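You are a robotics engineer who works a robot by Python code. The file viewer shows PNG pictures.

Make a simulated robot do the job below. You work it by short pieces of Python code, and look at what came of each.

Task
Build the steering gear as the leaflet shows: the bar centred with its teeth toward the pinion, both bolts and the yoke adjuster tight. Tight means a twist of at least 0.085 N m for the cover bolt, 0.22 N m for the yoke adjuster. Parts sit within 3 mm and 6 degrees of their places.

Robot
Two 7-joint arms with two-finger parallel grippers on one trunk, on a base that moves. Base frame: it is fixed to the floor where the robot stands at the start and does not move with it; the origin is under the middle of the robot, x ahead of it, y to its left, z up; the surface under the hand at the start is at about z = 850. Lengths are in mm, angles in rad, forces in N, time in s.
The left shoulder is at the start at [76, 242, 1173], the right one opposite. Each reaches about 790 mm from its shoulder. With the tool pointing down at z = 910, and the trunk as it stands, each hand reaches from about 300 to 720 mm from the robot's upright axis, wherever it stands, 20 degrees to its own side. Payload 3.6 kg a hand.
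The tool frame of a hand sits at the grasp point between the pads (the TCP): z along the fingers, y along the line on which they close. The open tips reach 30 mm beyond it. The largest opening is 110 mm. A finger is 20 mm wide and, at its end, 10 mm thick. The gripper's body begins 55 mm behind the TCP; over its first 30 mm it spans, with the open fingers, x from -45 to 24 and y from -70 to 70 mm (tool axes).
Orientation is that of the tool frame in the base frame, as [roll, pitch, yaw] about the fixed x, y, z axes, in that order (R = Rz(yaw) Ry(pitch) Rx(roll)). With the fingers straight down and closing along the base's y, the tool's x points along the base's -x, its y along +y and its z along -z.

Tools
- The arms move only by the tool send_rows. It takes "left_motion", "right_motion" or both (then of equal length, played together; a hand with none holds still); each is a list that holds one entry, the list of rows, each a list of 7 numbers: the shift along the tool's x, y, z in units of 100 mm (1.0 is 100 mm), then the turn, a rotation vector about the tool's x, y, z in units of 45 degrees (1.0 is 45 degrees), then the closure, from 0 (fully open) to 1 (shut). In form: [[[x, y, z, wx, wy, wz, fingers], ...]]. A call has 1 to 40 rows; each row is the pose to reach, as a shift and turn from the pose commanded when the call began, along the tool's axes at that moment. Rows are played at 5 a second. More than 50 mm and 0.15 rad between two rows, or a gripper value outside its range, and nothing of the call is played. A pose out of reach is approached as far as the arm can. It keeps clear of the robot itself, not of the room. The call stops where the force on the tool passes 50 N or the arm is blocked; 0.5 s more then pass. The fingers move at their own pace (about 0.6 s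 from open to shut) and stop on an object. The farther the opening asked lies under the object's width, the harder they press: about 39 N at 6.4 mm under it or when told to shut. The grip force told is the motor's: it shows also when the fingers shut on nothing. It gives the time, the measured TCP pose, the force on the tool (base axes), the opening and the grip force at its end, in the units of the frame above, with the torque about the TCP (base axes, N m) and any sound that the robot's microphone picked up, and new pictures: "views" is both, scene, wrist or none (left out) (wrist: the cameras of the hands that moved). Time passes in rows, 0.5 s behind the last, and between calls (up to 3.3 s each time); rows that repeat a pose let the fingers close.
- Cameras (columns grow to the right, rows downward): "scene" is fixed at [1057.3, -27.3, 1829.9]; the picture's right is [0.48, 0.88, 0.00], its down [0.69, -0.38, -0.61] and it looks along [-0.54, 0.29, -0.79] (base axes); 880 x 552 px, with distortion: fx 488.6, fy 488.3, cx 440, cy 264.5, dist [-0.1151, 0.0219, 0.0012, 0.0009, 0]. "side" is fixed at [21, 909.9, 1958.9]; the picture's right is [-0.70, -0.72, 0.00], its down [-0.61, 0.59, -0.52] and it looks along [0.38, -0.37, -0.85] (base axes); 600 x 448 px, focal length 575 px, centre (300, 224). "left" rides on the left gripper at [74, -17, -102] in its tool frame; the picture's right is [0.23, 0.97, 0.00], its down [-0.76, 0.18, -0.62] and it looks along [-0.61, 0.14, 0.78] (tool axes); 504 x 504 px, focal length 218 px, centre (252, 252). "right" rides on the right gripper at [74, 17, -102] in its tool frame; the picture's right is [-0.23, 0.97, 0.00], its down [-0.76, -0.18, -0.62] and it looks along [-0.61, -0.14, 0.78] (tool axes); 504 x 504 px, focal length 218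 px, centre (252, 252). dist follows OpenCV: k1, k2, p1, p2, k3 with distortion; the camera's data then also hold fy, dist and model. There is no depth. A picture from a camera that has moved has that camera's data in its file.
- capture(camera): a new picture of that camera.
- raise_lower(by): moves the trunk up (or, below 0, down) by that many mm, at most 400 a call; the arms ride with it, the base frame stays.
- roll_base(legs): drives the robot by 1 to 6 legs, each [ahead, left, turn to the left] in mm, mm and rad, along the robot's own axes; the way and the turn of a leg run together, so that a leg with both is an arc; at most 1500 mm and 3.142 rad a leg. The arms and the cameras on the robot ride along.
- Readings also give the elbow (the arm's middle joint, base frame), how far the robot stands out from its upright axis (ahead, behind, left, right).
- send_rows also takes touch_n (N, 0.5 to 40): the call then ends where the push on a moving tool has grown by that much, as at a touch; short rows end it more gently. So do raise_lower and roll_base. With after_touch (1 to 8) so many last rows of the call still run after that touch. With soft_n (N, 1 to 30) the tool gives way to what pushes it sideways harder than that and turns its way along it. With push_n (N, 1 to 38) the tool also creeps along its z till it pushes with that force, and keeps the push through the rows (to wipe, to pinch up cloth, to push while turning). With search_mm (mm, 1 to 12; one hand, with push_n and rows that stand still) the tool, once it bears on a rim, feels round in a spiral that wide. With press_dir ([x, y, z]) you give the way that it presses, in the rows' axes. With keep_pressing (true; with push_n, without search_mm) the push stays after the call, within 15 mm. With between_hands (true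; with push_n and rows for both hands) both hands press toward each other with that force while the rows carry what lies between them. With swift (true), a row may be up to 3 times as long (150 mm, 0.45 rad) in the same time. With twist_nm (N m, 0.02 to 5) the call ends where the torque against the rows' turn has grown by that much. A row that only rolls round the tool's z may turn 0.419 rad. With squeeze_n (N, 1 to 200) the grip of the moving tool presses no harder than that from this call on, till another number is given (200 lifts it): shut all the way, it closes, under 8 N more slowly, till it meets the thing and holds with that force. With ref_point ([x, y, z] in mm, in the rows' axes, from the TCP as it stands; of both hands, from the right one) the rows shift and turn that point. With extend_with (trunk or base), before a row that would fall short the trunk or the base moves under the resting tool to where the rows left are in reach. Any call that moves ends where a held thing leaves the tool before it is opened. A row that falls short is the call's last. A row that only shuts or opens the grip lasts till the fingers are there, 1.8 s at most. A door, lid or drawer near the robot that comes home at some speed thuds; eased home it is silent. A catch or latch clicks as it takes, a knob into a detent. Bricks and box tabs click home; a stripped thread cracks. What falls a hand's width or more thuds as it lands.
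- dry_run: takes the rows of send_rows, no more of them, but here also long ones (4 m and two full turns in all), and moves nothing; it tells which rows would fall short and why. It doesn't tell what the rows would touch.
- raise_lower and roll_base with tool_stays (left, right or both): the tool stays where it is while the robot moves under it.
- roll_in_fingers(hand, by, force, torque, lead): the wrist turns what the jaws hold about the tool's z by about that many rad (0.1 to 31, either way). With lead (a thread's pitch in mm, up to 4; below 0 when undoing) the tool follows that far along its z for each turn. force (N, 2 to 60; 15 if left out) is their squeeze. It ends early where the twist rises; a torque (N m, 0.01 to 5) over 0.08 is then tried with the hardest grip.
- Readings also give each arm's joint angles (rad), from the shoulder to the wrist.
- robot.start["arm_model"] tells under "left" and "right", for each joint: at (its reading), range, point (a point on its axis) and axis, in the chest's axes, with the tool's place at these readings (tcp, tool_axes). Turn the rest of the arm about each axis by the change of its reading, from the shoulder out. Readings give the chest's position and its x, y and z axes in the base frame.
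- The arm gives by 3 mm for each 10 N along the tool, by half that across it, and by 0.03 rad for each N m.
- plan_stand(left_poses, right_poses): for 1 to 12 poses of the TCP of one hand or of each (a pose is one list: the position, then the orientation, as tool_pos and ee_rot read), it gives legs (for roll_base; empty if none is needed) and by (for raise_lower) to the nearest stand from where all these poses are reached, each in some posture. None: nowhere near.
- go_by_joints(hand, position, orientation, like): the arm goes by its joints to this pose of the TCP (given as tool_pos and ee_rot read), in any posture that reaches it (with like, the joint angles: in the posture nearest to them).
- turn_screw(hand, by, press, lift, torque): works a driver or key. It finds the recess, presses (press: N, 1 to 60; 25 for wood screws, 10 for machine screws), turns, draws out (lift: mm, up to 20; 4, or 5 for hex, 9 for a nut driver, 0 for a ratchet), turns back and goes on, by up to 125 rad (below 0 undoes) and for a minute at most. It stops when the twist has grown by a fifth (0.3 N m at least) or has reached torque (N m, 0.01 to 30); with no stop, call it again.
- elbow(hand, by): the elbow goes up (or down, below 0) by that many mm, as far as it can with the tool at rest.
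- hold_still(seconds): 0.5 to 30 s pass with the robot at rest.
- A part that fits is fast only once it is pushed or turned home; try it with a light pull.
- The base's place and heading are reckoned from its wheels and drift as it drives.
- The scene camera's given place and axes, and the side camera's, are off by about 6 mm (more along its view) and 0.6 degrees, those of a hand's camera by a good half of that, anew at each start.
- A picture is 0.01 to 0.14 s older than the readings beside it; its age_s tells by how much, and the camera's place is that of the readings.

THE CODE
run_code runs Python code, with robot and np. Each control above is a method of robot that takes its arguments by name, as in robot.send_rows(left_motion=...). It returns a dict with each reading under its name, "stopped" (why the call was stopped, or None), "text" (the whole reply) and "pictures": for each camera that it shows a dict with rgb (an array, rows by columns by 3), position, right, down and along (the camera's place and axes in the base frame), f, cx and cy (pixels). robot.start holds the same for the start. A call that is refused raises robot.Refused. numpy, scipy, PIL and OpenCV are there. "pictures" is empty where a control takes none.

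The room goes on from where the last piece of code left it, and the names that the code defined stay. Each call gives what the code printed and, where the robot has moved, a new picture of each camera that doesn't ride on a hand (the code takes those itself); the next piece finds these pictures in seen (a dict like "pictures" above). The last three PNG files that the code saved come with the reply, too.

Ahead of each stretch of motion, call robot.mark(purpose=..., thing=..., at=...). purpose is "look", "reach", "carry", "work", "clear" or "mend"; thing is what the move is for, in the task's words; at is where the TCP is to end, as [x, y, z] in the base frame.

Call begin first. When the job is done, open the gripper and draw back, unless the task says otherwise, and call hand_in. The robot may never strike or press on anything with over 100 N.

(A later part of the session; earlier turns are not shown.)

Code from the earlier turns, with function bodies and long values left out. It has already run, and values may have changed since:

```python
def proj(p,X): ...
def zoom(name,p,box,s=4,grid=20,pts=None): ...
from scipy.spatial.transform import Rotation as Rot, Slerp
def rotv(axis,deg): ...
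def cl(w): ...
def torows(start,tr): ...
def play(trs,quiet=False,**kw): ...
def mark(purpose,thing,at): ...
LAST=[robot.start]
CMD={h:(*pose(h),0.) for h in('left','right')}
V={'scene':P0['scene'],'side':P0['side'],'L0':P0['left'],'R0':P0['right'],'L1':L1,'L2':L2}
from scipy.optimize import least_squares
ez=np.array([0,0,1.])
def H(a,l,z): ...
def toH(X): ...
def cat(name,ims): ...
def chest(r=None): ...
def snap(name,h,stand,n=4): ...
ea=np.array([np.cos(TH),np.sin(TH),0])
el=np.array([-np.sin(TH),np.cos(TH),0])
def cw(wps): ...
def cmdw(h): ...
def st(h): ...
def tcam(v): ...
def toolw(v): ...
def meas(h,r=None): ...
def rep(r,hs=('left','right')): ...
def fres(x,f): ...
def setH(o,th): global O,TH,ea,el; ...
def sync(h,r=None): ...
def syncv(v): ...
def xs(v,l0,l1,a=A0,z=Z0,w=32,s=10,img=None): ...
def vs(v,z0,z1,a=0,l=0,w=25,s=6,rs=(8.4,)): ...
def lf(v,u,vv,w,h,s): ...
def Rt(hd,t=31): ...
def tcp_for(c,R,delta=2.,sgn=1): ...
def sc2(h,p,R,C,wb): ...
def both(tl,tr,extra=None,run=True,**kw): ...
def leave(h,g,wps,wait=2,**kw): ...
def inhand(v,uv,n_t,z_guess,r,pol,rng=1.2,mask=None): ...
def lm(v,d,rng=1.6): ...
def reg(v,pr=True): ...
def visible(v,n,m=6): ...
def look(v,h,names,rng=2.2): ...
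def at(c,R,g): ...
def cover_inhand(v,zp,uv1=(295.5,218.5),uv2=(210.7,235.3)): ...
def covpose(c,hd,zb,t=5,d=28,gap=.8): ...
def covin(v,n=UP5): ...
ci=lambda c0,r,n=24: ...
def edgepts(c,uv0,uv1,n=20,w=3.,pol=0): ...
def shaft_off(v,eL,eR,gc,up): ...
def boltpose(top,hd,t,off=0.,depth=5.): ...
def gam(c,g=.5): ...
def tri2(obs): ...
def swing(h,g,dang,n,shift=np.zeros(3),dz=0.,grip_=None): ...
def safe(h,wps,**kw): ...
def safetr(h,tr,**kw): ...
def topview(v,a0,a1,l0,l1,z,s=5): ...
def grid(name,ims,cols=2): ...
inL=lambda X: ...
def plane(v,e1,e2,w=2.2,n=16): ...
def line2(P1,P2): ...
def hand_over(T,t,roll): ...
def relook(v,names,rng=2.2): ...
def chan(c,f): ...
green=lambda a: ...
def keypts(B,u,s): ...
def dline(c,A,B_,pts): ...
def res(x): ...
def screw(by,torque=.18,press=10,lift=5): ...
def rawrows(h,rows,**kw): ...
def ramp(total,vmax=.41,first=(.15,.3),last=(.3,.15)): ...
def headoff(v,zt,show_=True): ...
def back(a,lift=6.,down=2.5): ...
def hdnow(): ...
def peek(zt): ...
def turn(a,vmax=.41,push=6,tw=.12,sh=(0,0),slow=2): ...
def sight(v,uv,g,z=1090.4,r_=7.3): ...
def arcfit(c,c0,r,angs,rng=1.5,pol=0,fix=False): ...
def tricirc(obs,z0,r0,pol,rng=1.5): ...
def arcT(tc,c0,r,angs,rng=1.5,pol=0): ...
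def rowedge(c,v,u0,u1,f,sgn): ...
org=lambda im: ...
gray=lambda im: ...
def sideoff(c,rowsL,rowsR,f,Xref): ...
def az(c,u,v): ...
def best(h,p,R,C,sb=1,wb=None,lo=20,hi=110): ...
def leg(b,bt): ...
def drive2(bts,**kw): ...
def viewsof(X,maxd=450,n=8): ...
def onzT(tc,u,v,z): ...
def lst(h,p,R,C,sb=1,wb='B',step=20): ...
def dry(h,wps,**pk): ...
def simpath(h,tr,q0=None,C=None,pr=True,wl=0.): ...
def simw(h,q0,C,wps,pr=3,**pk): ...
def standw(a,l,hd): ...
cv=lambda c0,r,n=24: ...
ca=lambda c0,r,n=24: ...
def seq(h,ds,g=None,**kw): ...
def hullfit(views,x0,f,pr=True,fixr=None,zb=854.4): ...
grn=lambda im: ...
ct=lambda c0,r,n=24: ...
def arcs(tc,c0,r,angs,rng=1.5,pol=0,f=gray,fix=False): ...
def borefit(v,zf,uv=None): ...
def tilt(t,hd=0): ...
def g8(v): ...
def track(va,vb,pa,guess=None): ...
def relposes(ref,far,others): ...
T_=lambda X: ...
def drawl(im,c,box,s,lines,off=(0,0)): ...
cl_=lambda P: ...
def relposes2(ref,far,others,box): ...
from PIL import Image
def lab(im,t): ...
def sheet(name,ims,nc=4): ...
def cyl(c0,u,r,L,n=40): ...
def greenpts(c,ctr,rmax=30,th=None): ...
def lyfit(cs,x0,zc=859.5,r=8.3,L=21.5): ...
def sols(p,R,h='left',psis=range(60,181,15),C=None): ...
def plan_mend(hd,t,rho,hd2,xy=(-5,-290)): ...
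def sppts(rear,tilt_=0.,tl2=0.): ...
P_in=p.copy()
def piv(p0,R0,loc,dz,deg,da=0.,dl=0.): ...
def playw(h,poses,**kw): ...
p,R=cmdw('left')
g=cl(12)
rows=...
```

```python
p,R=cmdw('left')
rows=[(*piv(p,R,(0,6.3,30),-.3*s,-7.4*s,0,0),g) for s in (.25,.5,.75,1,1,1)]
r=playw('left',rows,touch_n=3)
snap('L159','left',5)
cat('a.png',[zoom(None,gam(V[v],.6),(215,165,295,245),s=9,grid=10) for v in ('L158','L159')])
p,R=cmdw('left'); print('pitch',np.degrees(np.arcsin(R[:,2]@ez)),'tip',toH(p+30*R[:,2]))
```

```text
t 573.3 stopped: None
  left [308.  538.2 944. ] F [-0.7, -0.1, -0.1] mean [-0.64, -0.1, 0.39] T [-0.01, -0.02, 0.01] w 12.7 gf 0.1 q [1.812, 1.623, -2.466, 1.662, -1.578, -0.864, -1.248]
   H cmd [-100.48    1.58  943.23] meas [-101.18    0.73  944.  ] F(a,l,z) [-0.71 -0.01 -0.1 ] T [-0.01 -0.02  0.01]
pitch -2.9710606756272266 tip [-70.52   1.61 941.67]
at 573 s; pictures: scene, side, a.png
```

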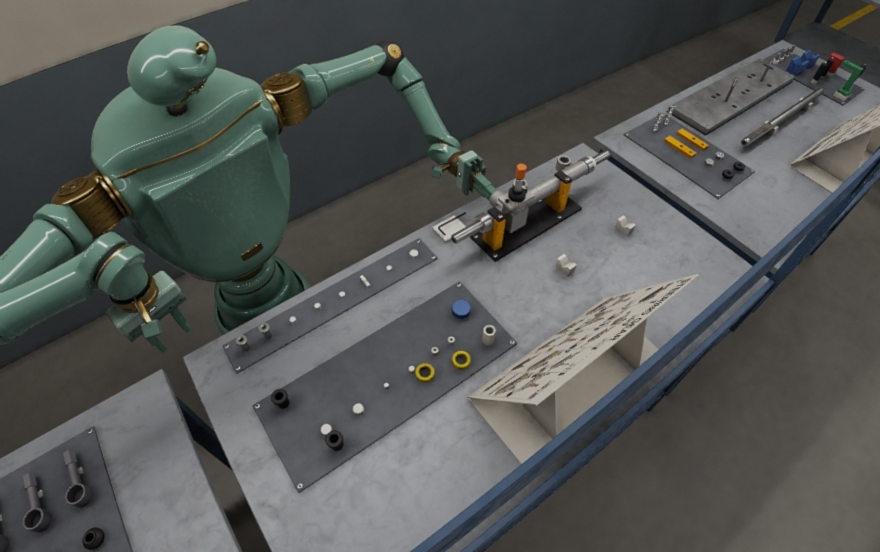

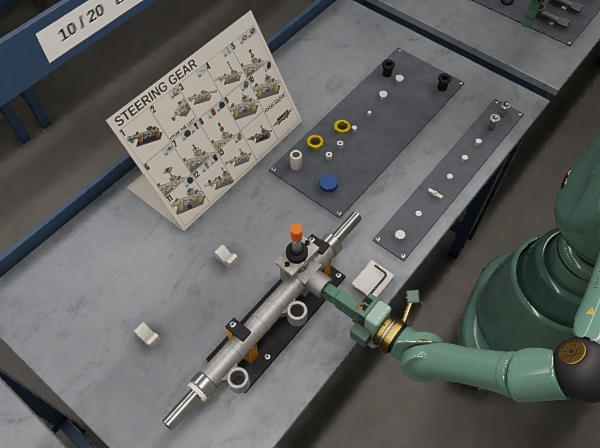

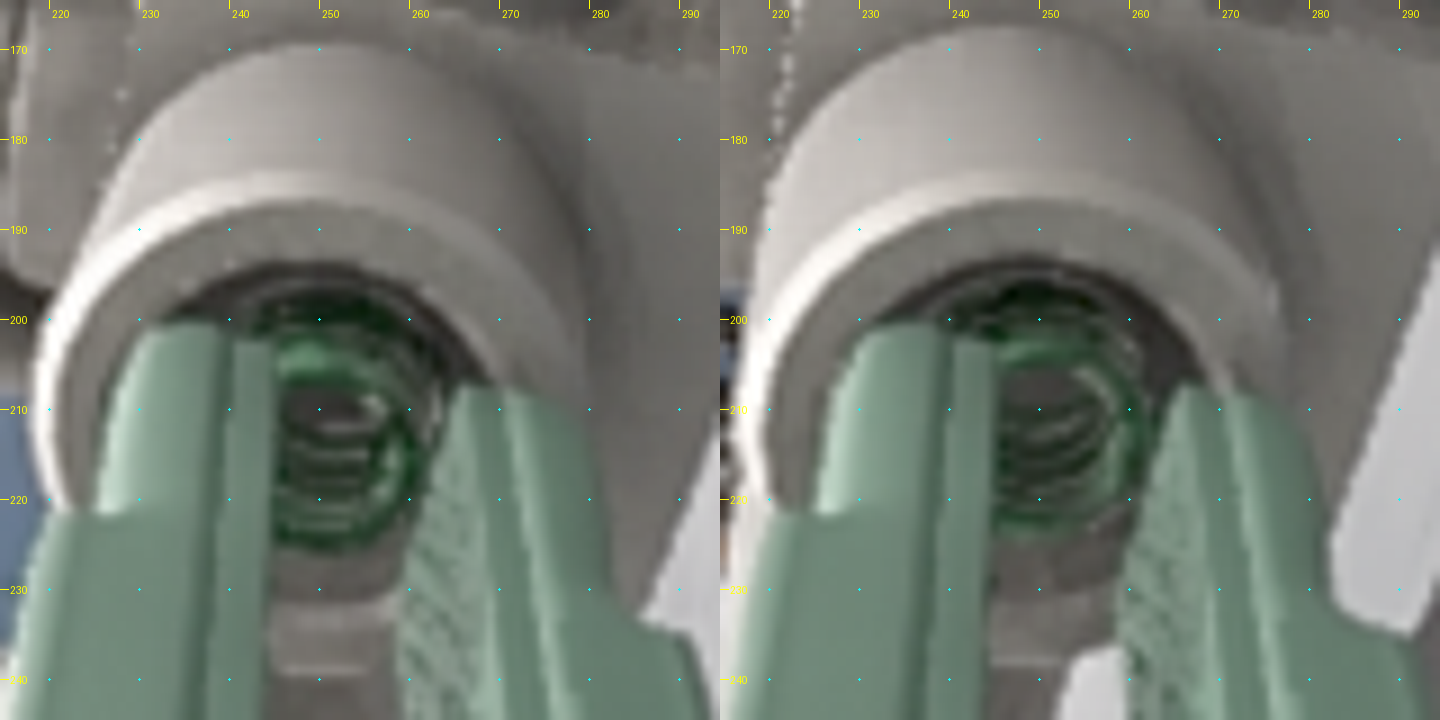

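```python
for v in ('L133','L156','L158','L159'):
    tc=tcam(v)
    for zf in (30.5,32.,33.5): print(v,borefit(v,zf,(250,215)),end=' ')
    print()
tc=tcam('L159'); gr=lambda im: im[...,1]-im[...,0]
for z in (30,32,34,36): print(z,arcs(tc,onzT(tc,250,212.5,z),6.4,np.r_[-20:200:10],1.,1,f=lambda im:im[...,1]))
snap('L160','left',5,n=8)
zoom('a.png',gam(V['L160'],.5),(225,180,285,240),s=15,grid=10)
```

```text
L133 (array([ 0.19,  0.13, 30.5 ]), np.float64(20.18), np.float64(0.09)) L133 (array([-0.6 ,  0.32, 32.  ]), np.float64(20.37), np.float64(0.08)) L133 (array([-1.4 ,  0.52, 33.5 ]), np.float64(20.58), np.float64(0.08)) 
L156 (array([ 3.53, -2.09, 30.5 ]), np.float64(18.77), np.float64(0.35)) L156 (array([-4.97, -1.19, 32.  ]), np.float64(20.75), np.float64(0.82)) L156 (array([-5.42, -1.04, 33.5 ]), np.float64(19.66), np.float64(0.79)) 
L158 (array([ 1.81, -3.21, 30.5 ]), np.float64(19.04), np.float64(0.15)) L158 (array([ 1.04, -3.04, 32.  ]), np.float64(19.24), np.float64(0.17)) L158 (array([ 0.18, -2.85, 33.5 ]), np.float64(19.5), np.float64(0.18)) 
L159 (array([ 0.7, -2.4, 30.5]), np.float64(20.42), np.float64(0.08)) L159 (array([-0.09, -2.24, 32.  ]), np.float64(20.62), np.float64(0.07)) L159 (array([-0.89, -2.05, 33.5 ]), np.float64(20.84), np.float64(0.08)) 
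30 (array([ 2.49, -2.74, 30.  ]), np.float64(6.22), np.float64(0.38))
32 (array([ 1.45, -2.58, 32.  ]), np.float64(6.36), np.float64(0.38))
34 (array([ 0.58, -2.76, 34.  ]), np.float64(6.58), np.float64(0.38))
36 (array([-0.48, -2.54, 36.  ]), np.float64(6.68), np.float64(0.39))
at 573 s; pictures: a.png
```

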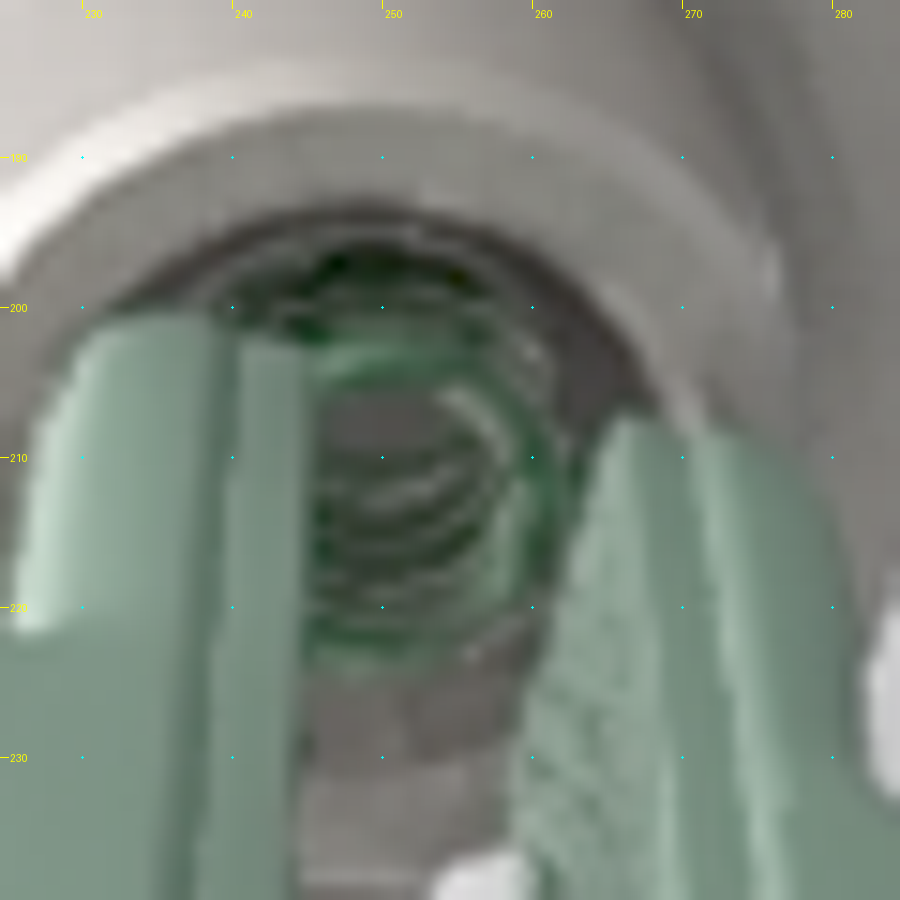

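```python
p,R=cmdw('left'); tipc=p+30*R[:,2]
t1=tipc+2.2*ez-.3*el-.3*ea
rows=[(*piv(p,R,(0,0,30),2.2*s,2.97*s,-.3*s,-.3*s),1.) for s in (.33,.66,1,1,1)]
r=playw('left',rows,squeeze_n=10)
snap('L161','left',5)
print(borefit('L161',31.5,(251,215)))
r=seq('left',[(x_,0,0) for x_ in (1,2,3,4,5,6,7,8)],touch_n=5)
print(r['text'][-300:] if 'heard' in r['text'] else '')
snap('L162','left',5)
cat('a.png',[zoom(None,gam(V[v],.6),(215,165,295,245),s=9,grid=10) for v in ('L161','L162')])
```

```text
t 574.4 stopped: None
  left [307.7 538.7 944.9] F [-0.5, -0.5, -0.4] mean [-0.17, 0.14, -0.08] T [-0.01, 0.01, 0.0] w 0.1 gf 30.2 q [1.792, 1.587, -2.498, 1.637, -1.503, -0.99, -1.229]
   H cmd [-100.82    1.28  943.87] meas [-101.43    1.25  944.9 ] F(a,l,z) [-0.56 -0.44 -0.4 ] T [-0.01  0.01  0.  ]
(array([ 1.23, -0.77, 31.5 ]), np.float64(19.88), np.float64(0.16))
t 576.4 stopped: None
  left [315.3 538.2 944.1] F [-1.1, 0.8, 1.0] mean None T [-0.03, -0.03, 0.0] w 0.1 gf 30.4 q [1.785, 1.56, -2.496, 1.625, -1.477, -0.998, -1.234]
   H cmd [-92.82   1.28 943.87] meas [-93.92   0.01 944.1 ] F(a,l,z) [-1.    0.93  1.  ] T [-0.03 -0.03  0.  ]
at 576 s; pictures: scene, side, a.png
```

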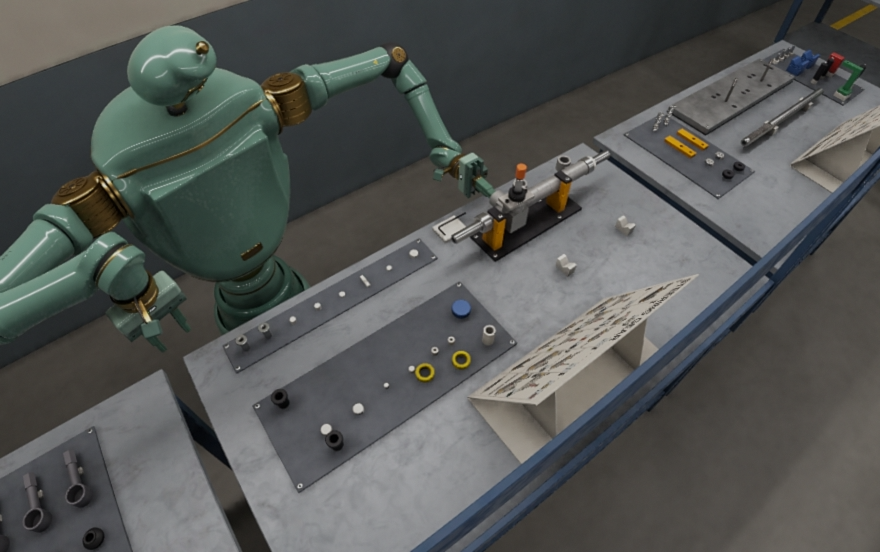

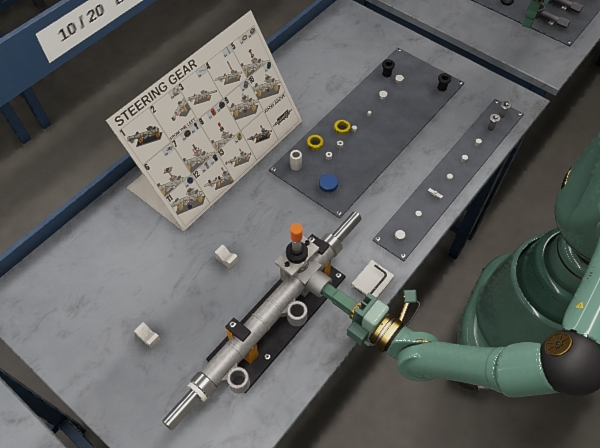

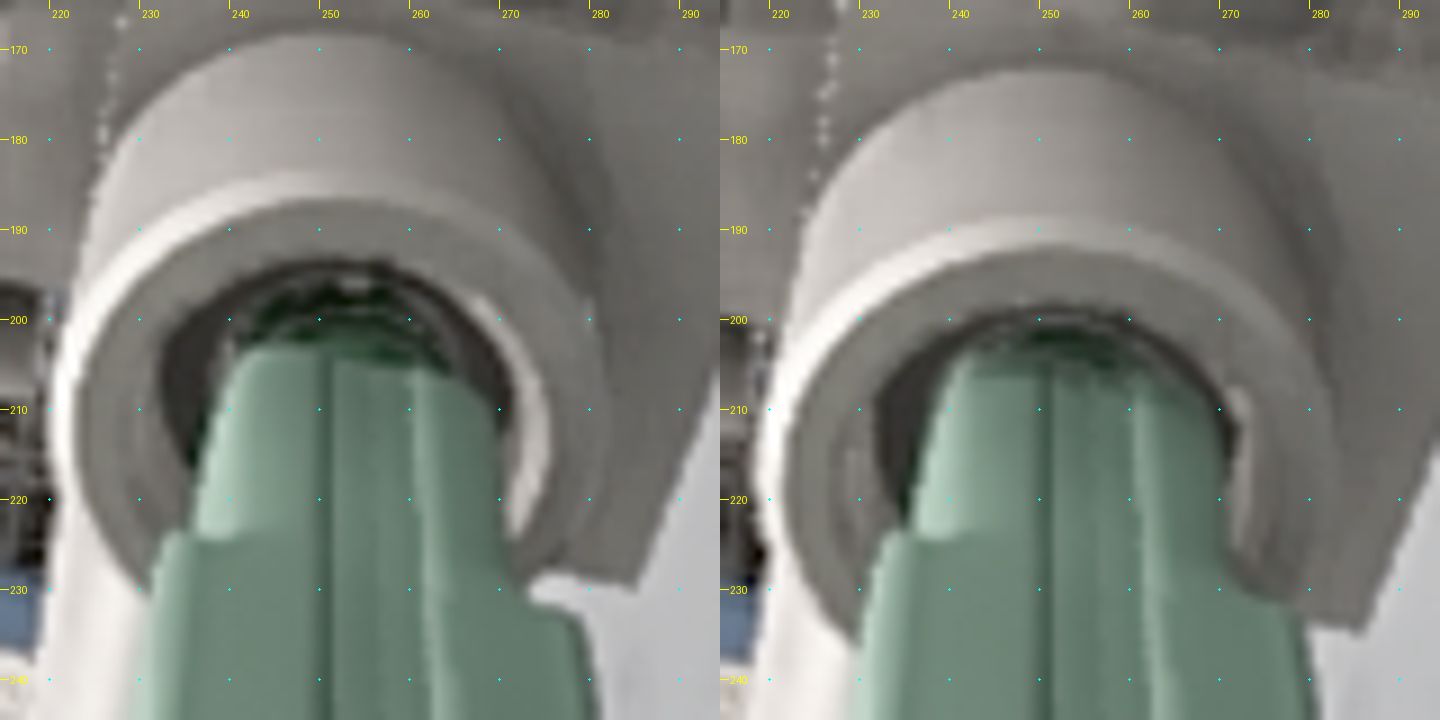

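```python
r=seq('left',[(x_,0,0) for x_ in (0,0,0,0)]); 
r=seq('left',[(x_,0,0) for x_ in (.7,1.4,2.1,2.8,3.5,4.2,5,6)],touch_n=4)
print('heard' in r['text'], r['text'][-200:] if 'heard' in r['text'] else '')
snap('L163','left',5); relposes('L133','L131',['L162','L163'])
cat('a.png',[zoom(None,gam(V[v],.6),(215,165,295,245),s=9,grid=10) for v in ('L162','L163')])
```

```text
t 577.3 stopped: None
  left [315.3 538.2 944. ] F [-0.6, 0.0, 1.2] mean [-0.88, 0.26, 0.64] T [0.01, 0.0, -0.02] w 0.1 gf 30.4 q [1.785, 1.56, -2.496, 1.625, -1.475, -0.998, -1.234]
   H cmd [-92.82   1.28 943.87] meas [-93.92   0.01 944.  ] F(a,l,z) [-0.6   0.07  1.2 ] T [ 0.01 -0.   -0.02]
t 578.7 stopped: stopped in row 4 (left hand): the force on the tool changed by as much as was asked; the commanded pose now lies on the row's line, as far along as the tool got
  left [315.3 538.2 944. ] F [-1.3, -1.1, 0.8] mean None T [0.02, -0.09, 0.01] w 0.1 gf 29.8 q [1.784, 1.56, -2.494, 1.625, -1.475, -1.0, -1.232]
   H cmd [-93.48   0.27 944.41] meas [-93.92   0.01 944.  ] F(a,l,z) [-1.42 -0.93  0.8 ] T [ 0.01 -0.09  0.01]
False 
L131 shift in tool of L133 [  3.02   1.08 -27.08] deg [ 0.04 -0.14  0.05] meas [  3.7    0.76 -27.08]
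L162 shift in tool of L133 [-0.56  0.89  6.61] deg [-0.11 -0.21 -0.  ] meas [0.52 1.29 6.38]
L163 shift in tool of L133 [-0.53  0.98  6.58] deg [-0.08 -0.22 -0.01] meas [0.52 1.39 6.38]
152 0.07236951138287395
at 579 s; pictures: scene, side, a.png
```

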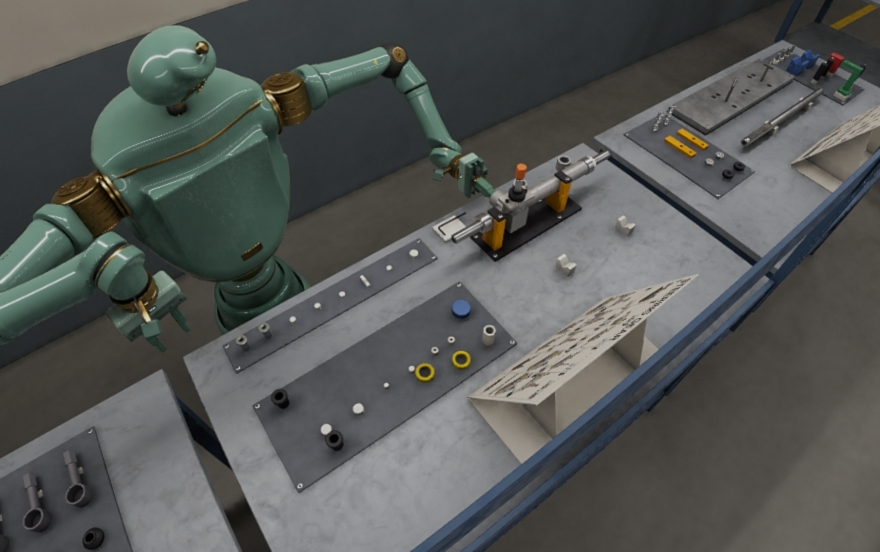

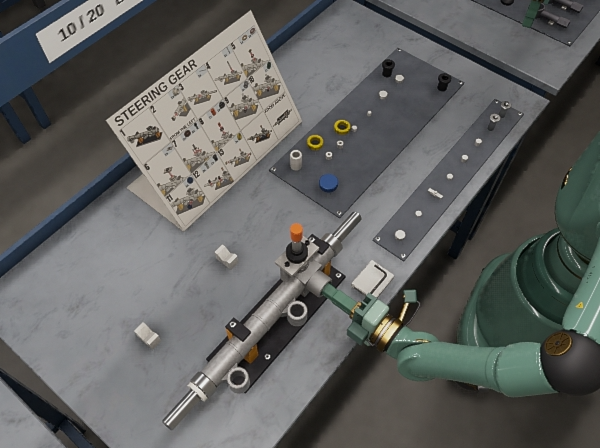

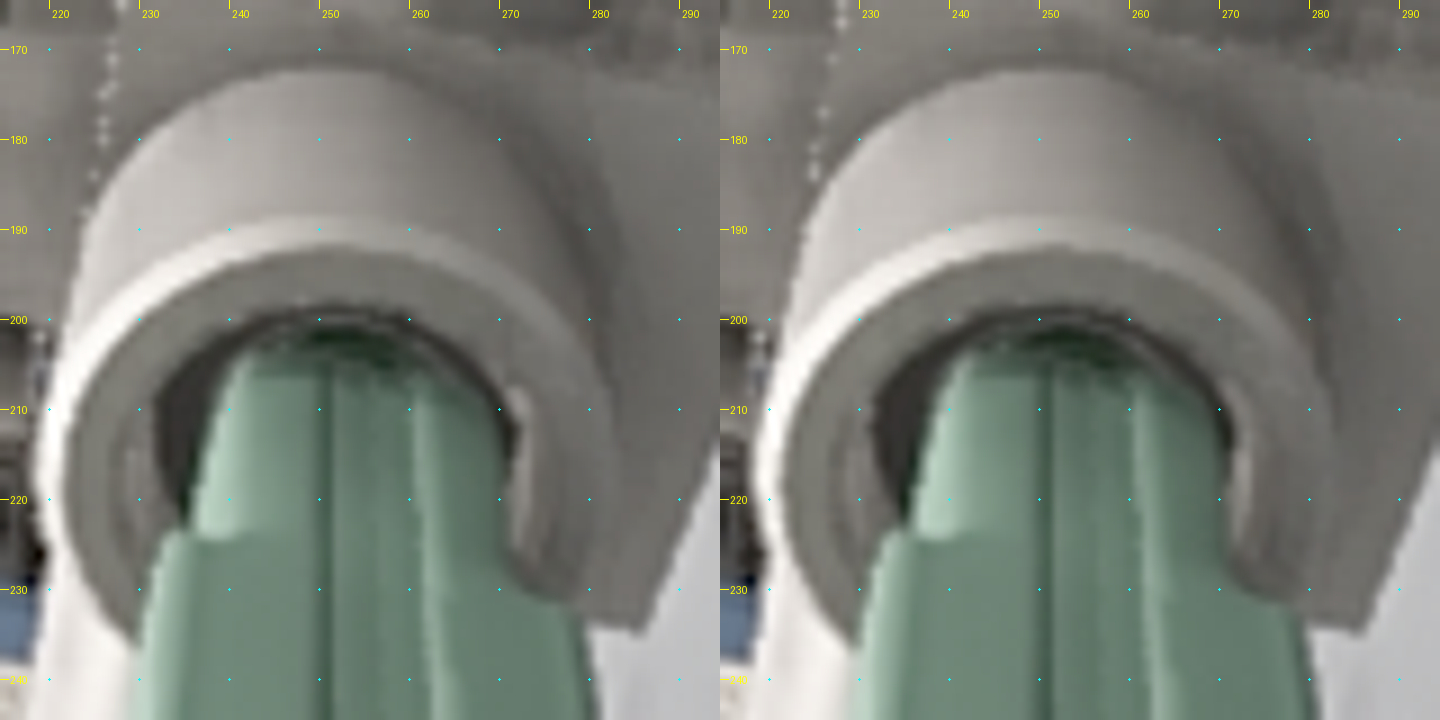

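```python
mark('clear','spring',H(-135,-3,947))
r=seq('left',[(-3,0,0,1.),(-8,0,0,1.),(-16,0,0,1.),(-26,-.5,.5,cl(35)),(-35,-1.5,1.5,cl(56)),(-40,-2.5,2.5,cl(56))],squeeze_n=200)
snap('L164','left',5,n=8)
zoom('a.png',gam(V['L164'],.55),(205,150,295,240),s=11,grid=10)
```

```text
t 580.1 stopped: None
  left [276.8 532.1 946.6] F [-0.2, -0.1, -0.5] mean None T [-0.01, -0.01, -0.05] w 55.7 gf 0.1 q [1.667, 1.679, -2.382, 1.693, -1.578, -0.993, -1.215]
   H cmd [-133.48   -2.23  946.91] meas [-132.83   -2.3   946.6 ] F(a,l,z) [-0.21 -0.08 -0.5 ] T [-0.01 -0.01 -0.05]
at 580 s; pictures: scene, side, a.png
```

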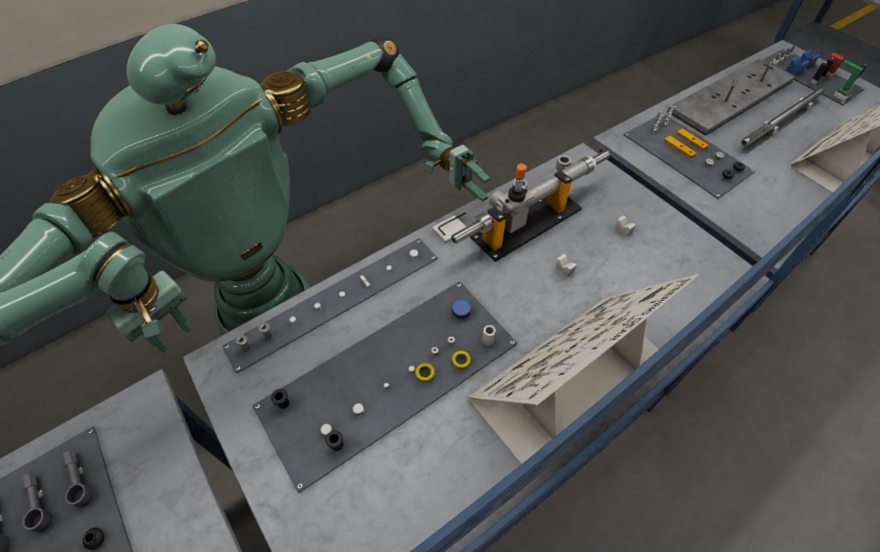

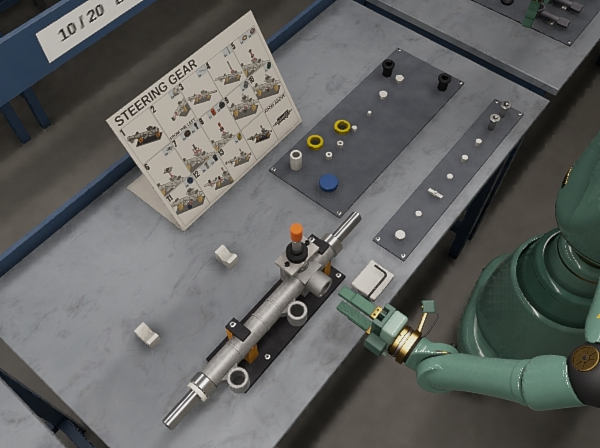

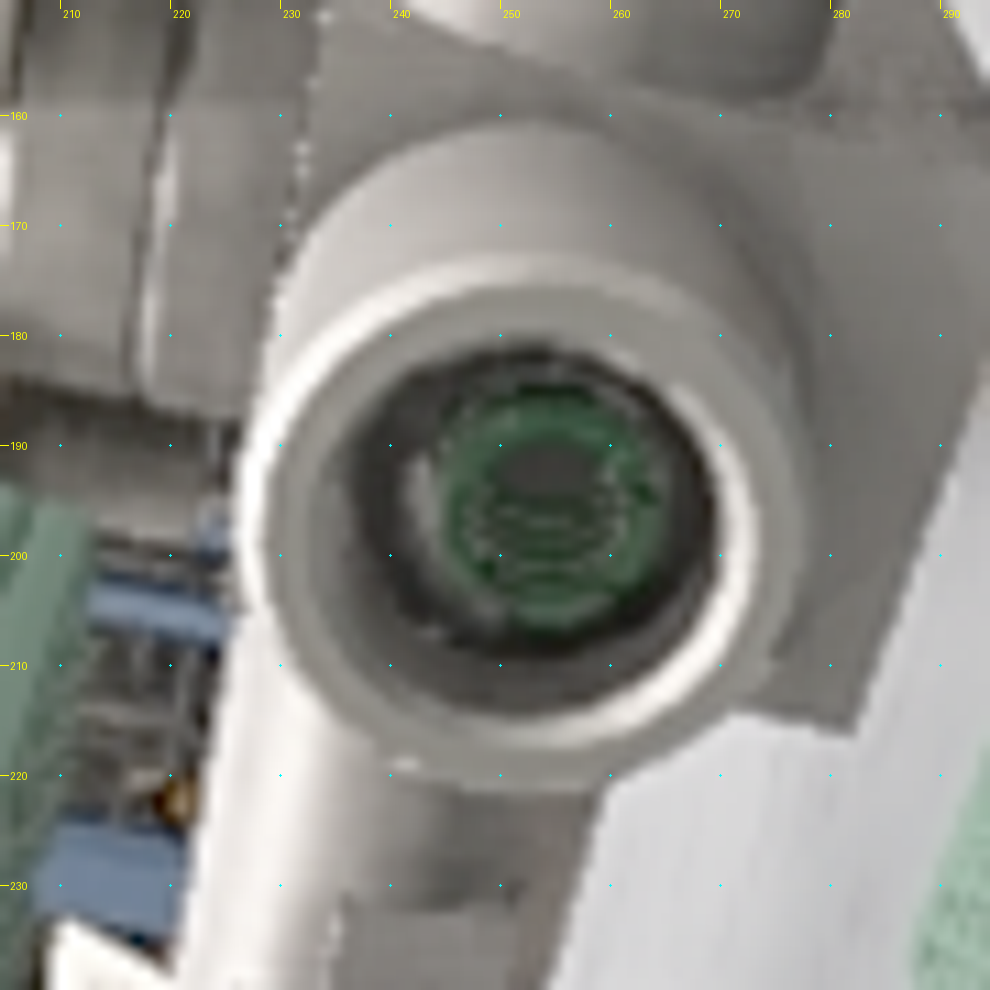

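```python
def tiltr(t,hd,roll): return tilt(t,hd)@Rot.from_rotvec([0,0,np.radians(roll)]).as_matrix()
g=cl(58)
wA=[(H(-140,-30,968),tiltr(88,0,-8),g),(H(-105,-130,1030),tiltr(66,-14,-35),g),(H(45,-245,1010),tiltr(18,-4,-80),g),(H(109,-247.5,950),tiltr(0,0,-100),g),(H(109,-247.5,925),tiltr(0,0,-100),g)]
wB=[(H(109,-247.5,893),tiltr(0,0,-100),g),(H(109,-247.5,925),tiltr(0,0,-100),g),(H(40,-255,1010),tiltr(22,-3,-130),g),(H(-105,-130,1025),tiltr(70,-10,-185),g),(H(-144,-15,958),tiltr(90,0,-215),g),(H(-127,0,944.5),tiltr(90,0,-215),g)]
print(dry('left',wA,v=36,w=.135,blend=20)); print(dry('left',wA+wB,v=36,w=.135,blend=20))
q=simw('left',np.array(LAST[0]['left_joint angles']),chest(),wA+wB,v=36,blend=20)
```

```text
(22, 'every row is in reach')
(43, 'every row is in reach')
44 margins [ 0.48  0.5  -0.23  0.26  0.2   1.09  0.21] end [ 2.49  2.02 -2.8   1.67 -2.33 -0.59  2.79] elb [-555.  -78. 1080.]
at 580 s; pictures: scene, side
```

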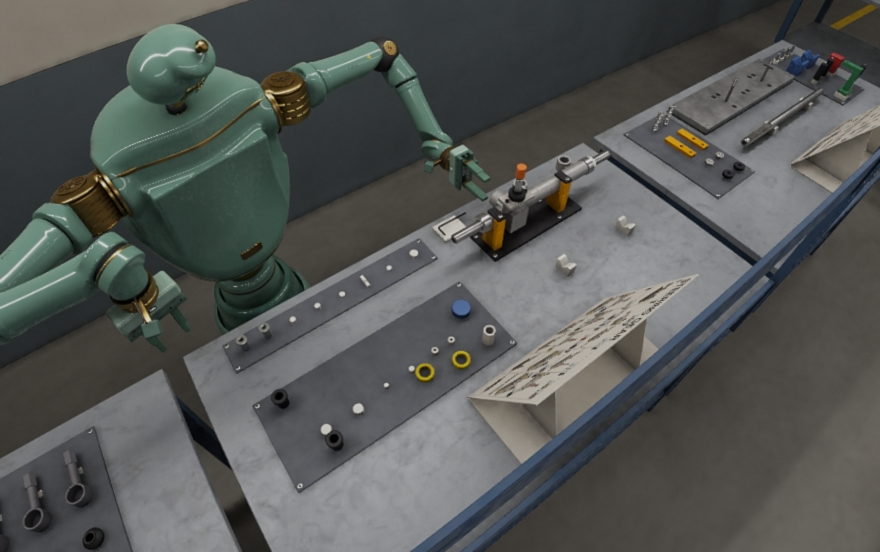

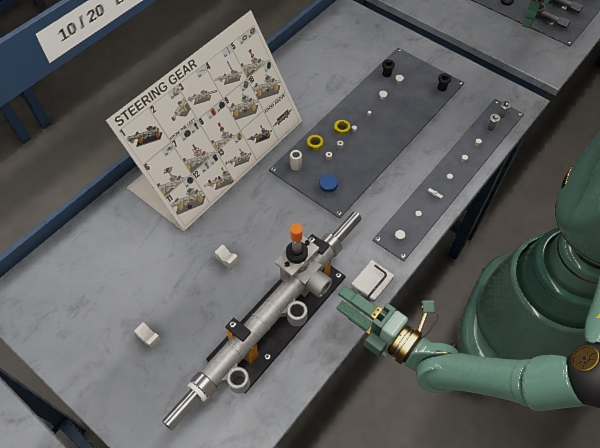

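```python
mark('reach','yoke adjuster',H(109,-247.5,893))
r=safe('left',wA,v=36,w=.135,blend=20)
c=look('L165','left',['sA','sB','pg2','fD','fA'])
Image.fromarray(c['rgb']).resize((1008,1008),Image.LANCZOS).save('b.png')
tc=tcam('L165'); pt,Rtrue=toolw('L165'); zt=pt[2]-872.8; print('top at tool z',zt)
blu=lambda im: im[...,2]
c0=Rtrue.T@(H(109,-247.5,872.8)-pt); print(c0)
a=arcs(tc,c0,20.3,np.r_[0:360:10],2.,0,f=blu); print(a); a=arcs(tc,a[0],a[1],np.r_[0:360:10],1.2,0,f=blu); print(a)
zoom('a.png',gam(c,.7),(205,150,305,250),s=9,grid=0,pts=proj(tc,np.array([a[0]+a[1]*np.array([np.cos(t),np.sin(t),0]) for t in np.linspace(0,6.28,36)])))
```

```text
t 585.1 stopped: None
  left [540.4 310.  924.9] F [-0.3, -0.3, -0.2] mean None T [0.0, 0.03, 0.0] w 57.6 gf 0.0 q [1.562, 0.482, -1.503, 0.969, -2.241, 1.798, -0.084]
   H cmd [ 109.  -247.5  925. ] meas [ 107.85 -249.05  924.9 ] F(a,l,z) [-0.33 -0.26 -0.2 ] T [0.   0.03 0.  ]
L165 reg [-0.93  0.08 -1.22  0.06  0.01 -0.01] {'sA': 0.4, 'pg2': 0.1, 'fD': 0.2} tool [ 107.27 -247.52  923.6 ]
top at tool z 50.8048056695709
[ 1.82  0.37 50.8 ]
(array([ 2.03,  0.63, 50.8 ]), np.float64(21.72), np.float64(0.62))
(array([ 2.15,  0.66, 50.8 ]), np.float64(21.74), np.float64(0.57))
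at 585 s; pictures: scene, side, b.png, a.png
```

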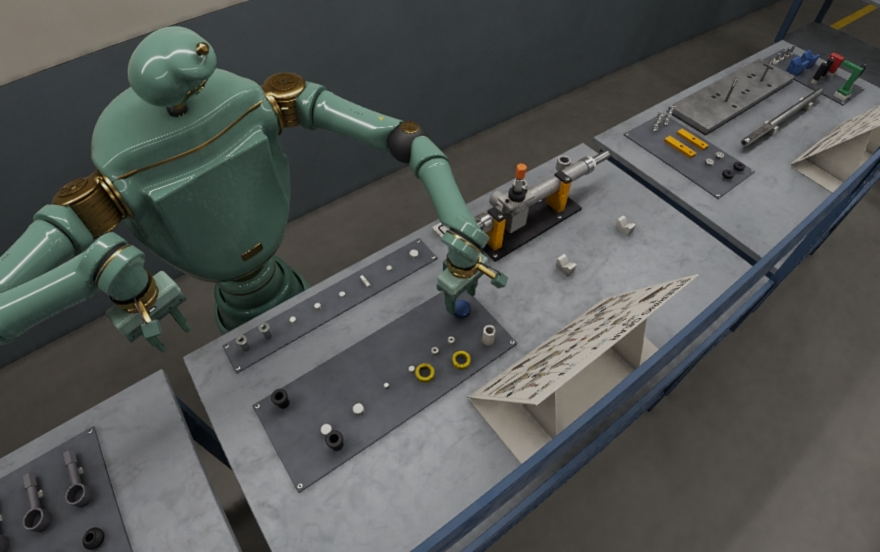

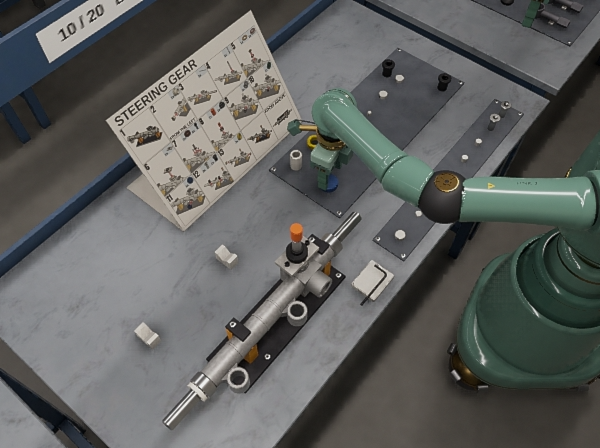

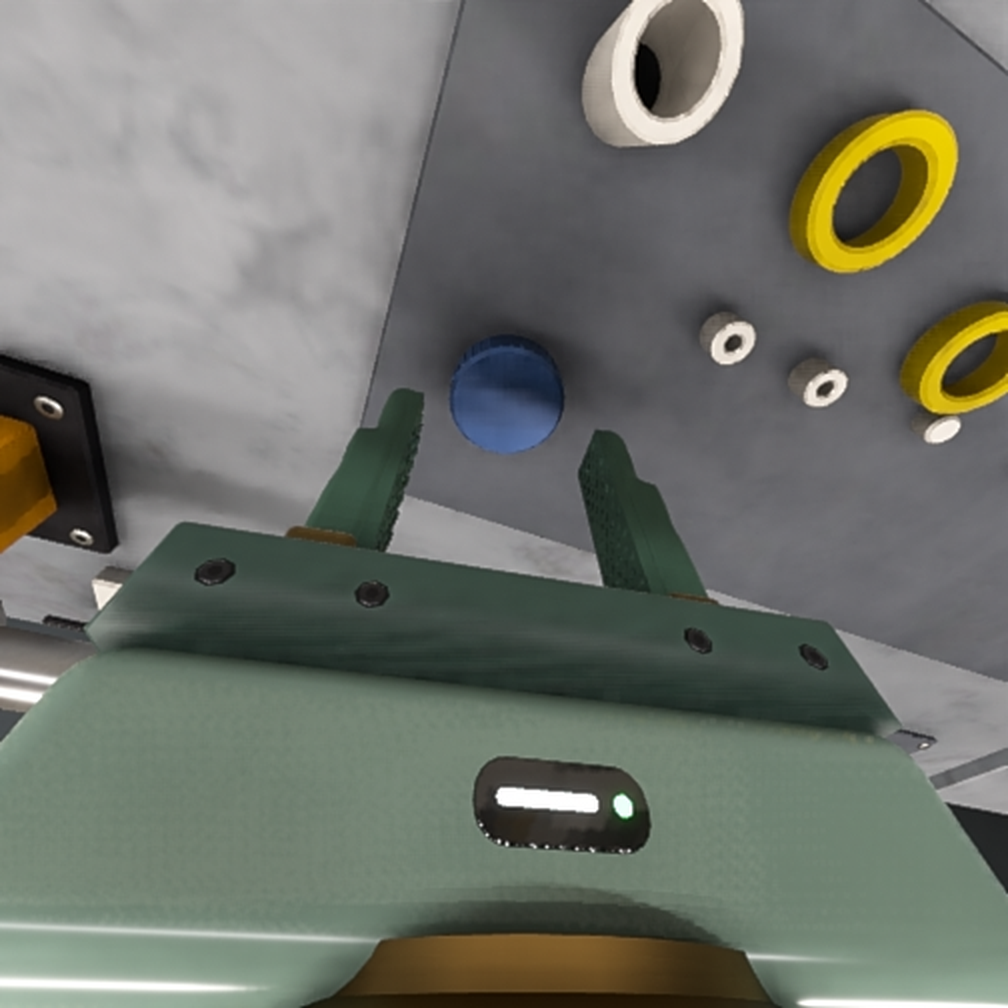

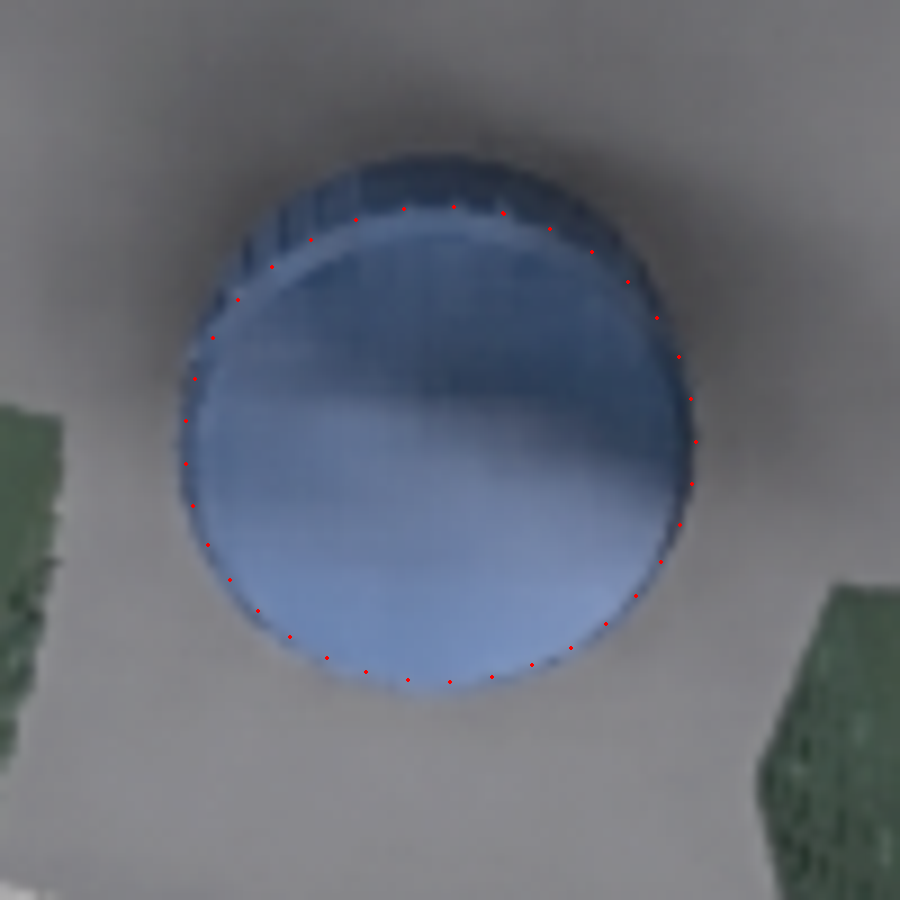

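```python
p,R=cmdw('left')
d=R@np.array([1.4,.4,30.8])
r=safe('left',[(p+d*[1,1,.4],R,cl(54)),(p+d,R,cl(52))],v=12,w=.1,blend=3,touch_n=4)
c=look('L166','left',['sA','sB','pg2','fD','fA'])
tc=tcam('L166'); pt,Rtrue=toolw('L166'); zt=pt[2]-872.8; print('top at tool z',zt)
def sil(v,z,r0=22.,c0=None,angs=np.r_[75:286:10]):
    tc=tcam(v); f=lambda im: im[...,2]-im[...,0]; c0=np.array([0,0,z]) if c0 is None else c0
    a=arcs(tc,c0,r0,angs,2.,-1,f=f); return arcs(tc,a[0],a[1],angs,1.,-1,f=f)
a=sil('L166',zt+1.); print(a); print(sil('L165',51.8,c0=np.array([1.6,.5,51.8])))
zoom('a.png',gam(c,.7),(195,165,315,275),s=8,grid=0,pts=proj(tc,np.array([a[0]+a[1]*np.array([np.cos(t),np.sin(t),0]) for t in np.linspace(0,6.28,36)])))
```

```text
t 587.0 stopped: None
  left [543.2 312.6 891.7] F [-0.4, -0.4, 0.0] mean None T [0.0, 0.01, -0.02] w 52.6 gf 0.0 q [1.51, 0.449, -1.497, 0.894, -2.238, 1.735, -0.093]
   H cmd [ 110.45 -247.65  894.2 ] meas [ 110.89 -246.74  891.7 ] F(a,l,z) [-0.45 -0.35  0.  ] T [ 0.    0.01 -0.02]
L166 reg [-0.82  0.15 -1.44  0.06  0.01 -0.09] {'sA': 0.1, 'pg2': 0.1} tool [ 109.51 -245.8   892.6 ]
top at tool z 19.799205782493573
(array([-2.87,  1.97, 20.8 ]), np.float64(21.44), np.float64(0.22))
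(array([ 0.83,  0.54, 51.8 ]), np.float64(21.94), np.float64(0.26))
at 587 s; pictures: scene, side, a.png
```

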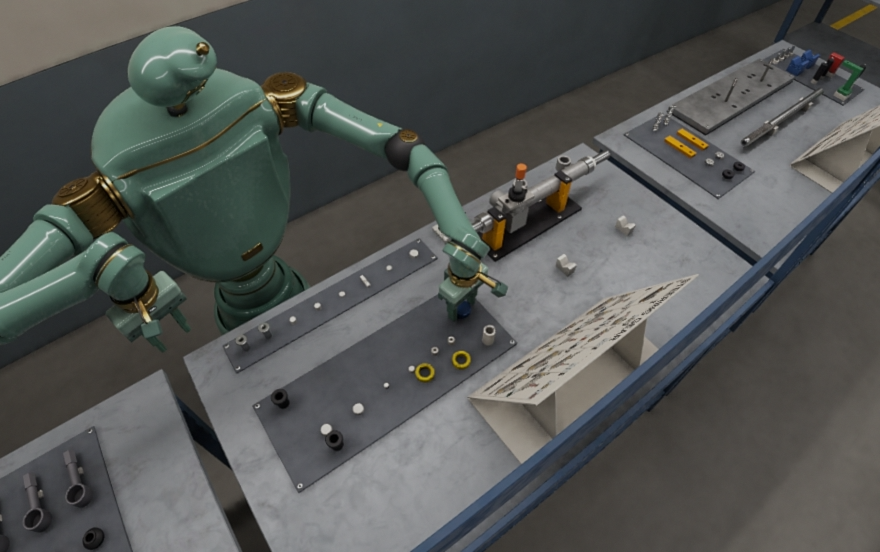

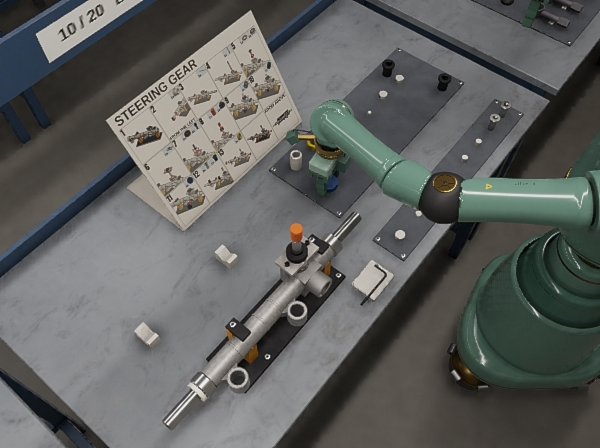

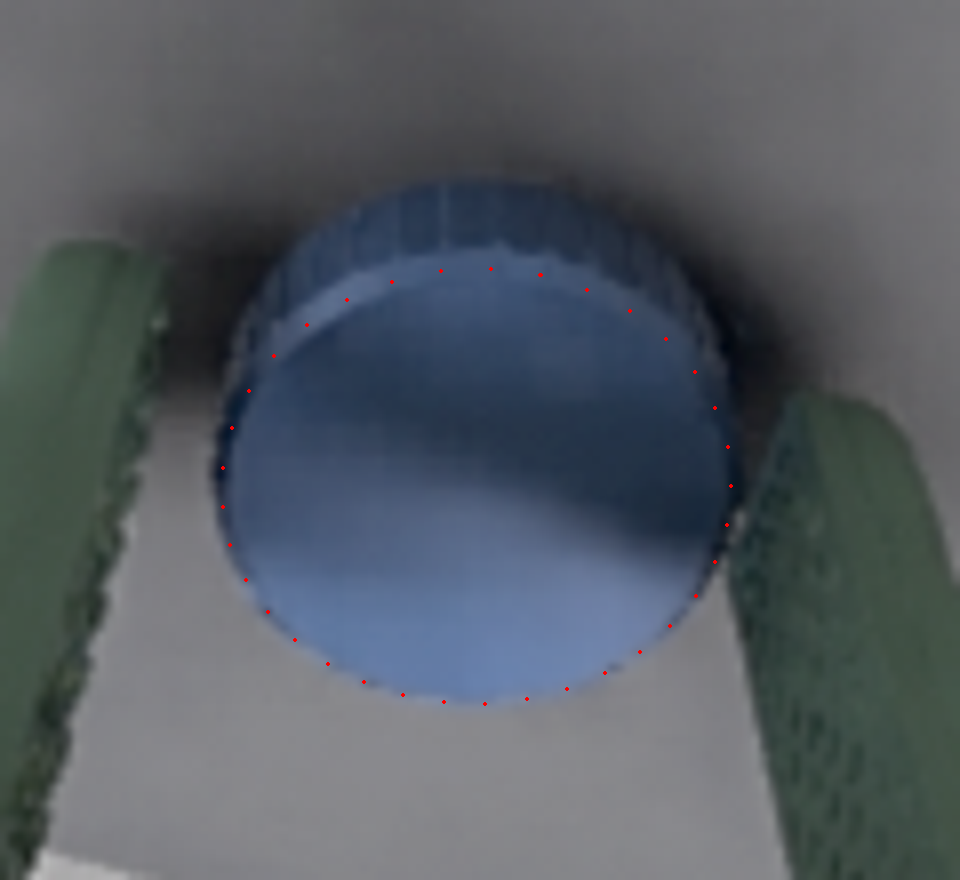

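```python
relposes2('L165',None,['L166'],(190,160,330))
for v,pts,z0 in (('L166',[(254,195.1),(254,252.9),(221,224),(287.3,227)],21.),('L165',[(253,172.6),(253,226.8),(224.5,199),(281.9,200)],52.)):
    tc=tcam(v)
    for z in (z0-1,z0,z0+1):
        P_=np.array([onzT(tc,*q_,z) for q_ in pts]); f=lambda x:np.linalg.norm(P_[:,:2]-x[:2],axis=1)-x[2]
        print(v,z,least_squares(f,[0,0,22.]).x.round(2))
```

```text
L166 shift in tool of L165 [ 11.84 -10.38  17.81] [-10.29 -10.53  -0.38] 4 0.26
L166 20.0 [-1.62  1.78 22.32]
L166 21.0 [-2.22  1.94 22.5 ]
L166 22.0 [-2.83  2.1  22.68]
L165 51.0 [ 1.22  0.7  22.28]
L165 52.0 [ 0.75  0.82 22.42]
L165 53.0 [ 0.28  0.94 22.57]
at 587 s; pictures: none, as the robot has not moved
```

```python
p,R=cmdw('left'); d=R@np.array([-1.6,1.6,-.2])
r=playw('left',[(p+d,R,cl(52)),(p+d,R,cl(52)),(p+d,R,1.),(p+d,R,1.),(p+d,R,1.)],squeeze_n=200)
c=look('L167','left',['sA','sB','pg2','fD','fA'])
zoom('a.png',gam(c,.7),(195,165,315,275),s=8,grid=10)
```

```text
t 588.4 stopped: None
  left [541.4 308.7 893.7] F [-0.1, 0.0, -0.4] mean [0.04, 0.17, 0.28] T [0.03, 0.02, 0.0] w 42.3 gf 39.0 q [1.51, 0.454, -1.497, 0.916, -2.239, 1.738, -0.079]
   H cmd [ 109.15 -249.5   894.4 ] meas [ 108.72 -250.44  893.7 ] F(a,l,z) [-0.1   0.01 -0.4 ] T [0.03 0.02 0.  ]
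L167 reg [-1.11  0.29  1.05  0.02  0.1  -0.01] {'sA': 0.1} tool [ 107.22 -249.49  893.99]
at 588 s; pictures: scene, side, a.png
```

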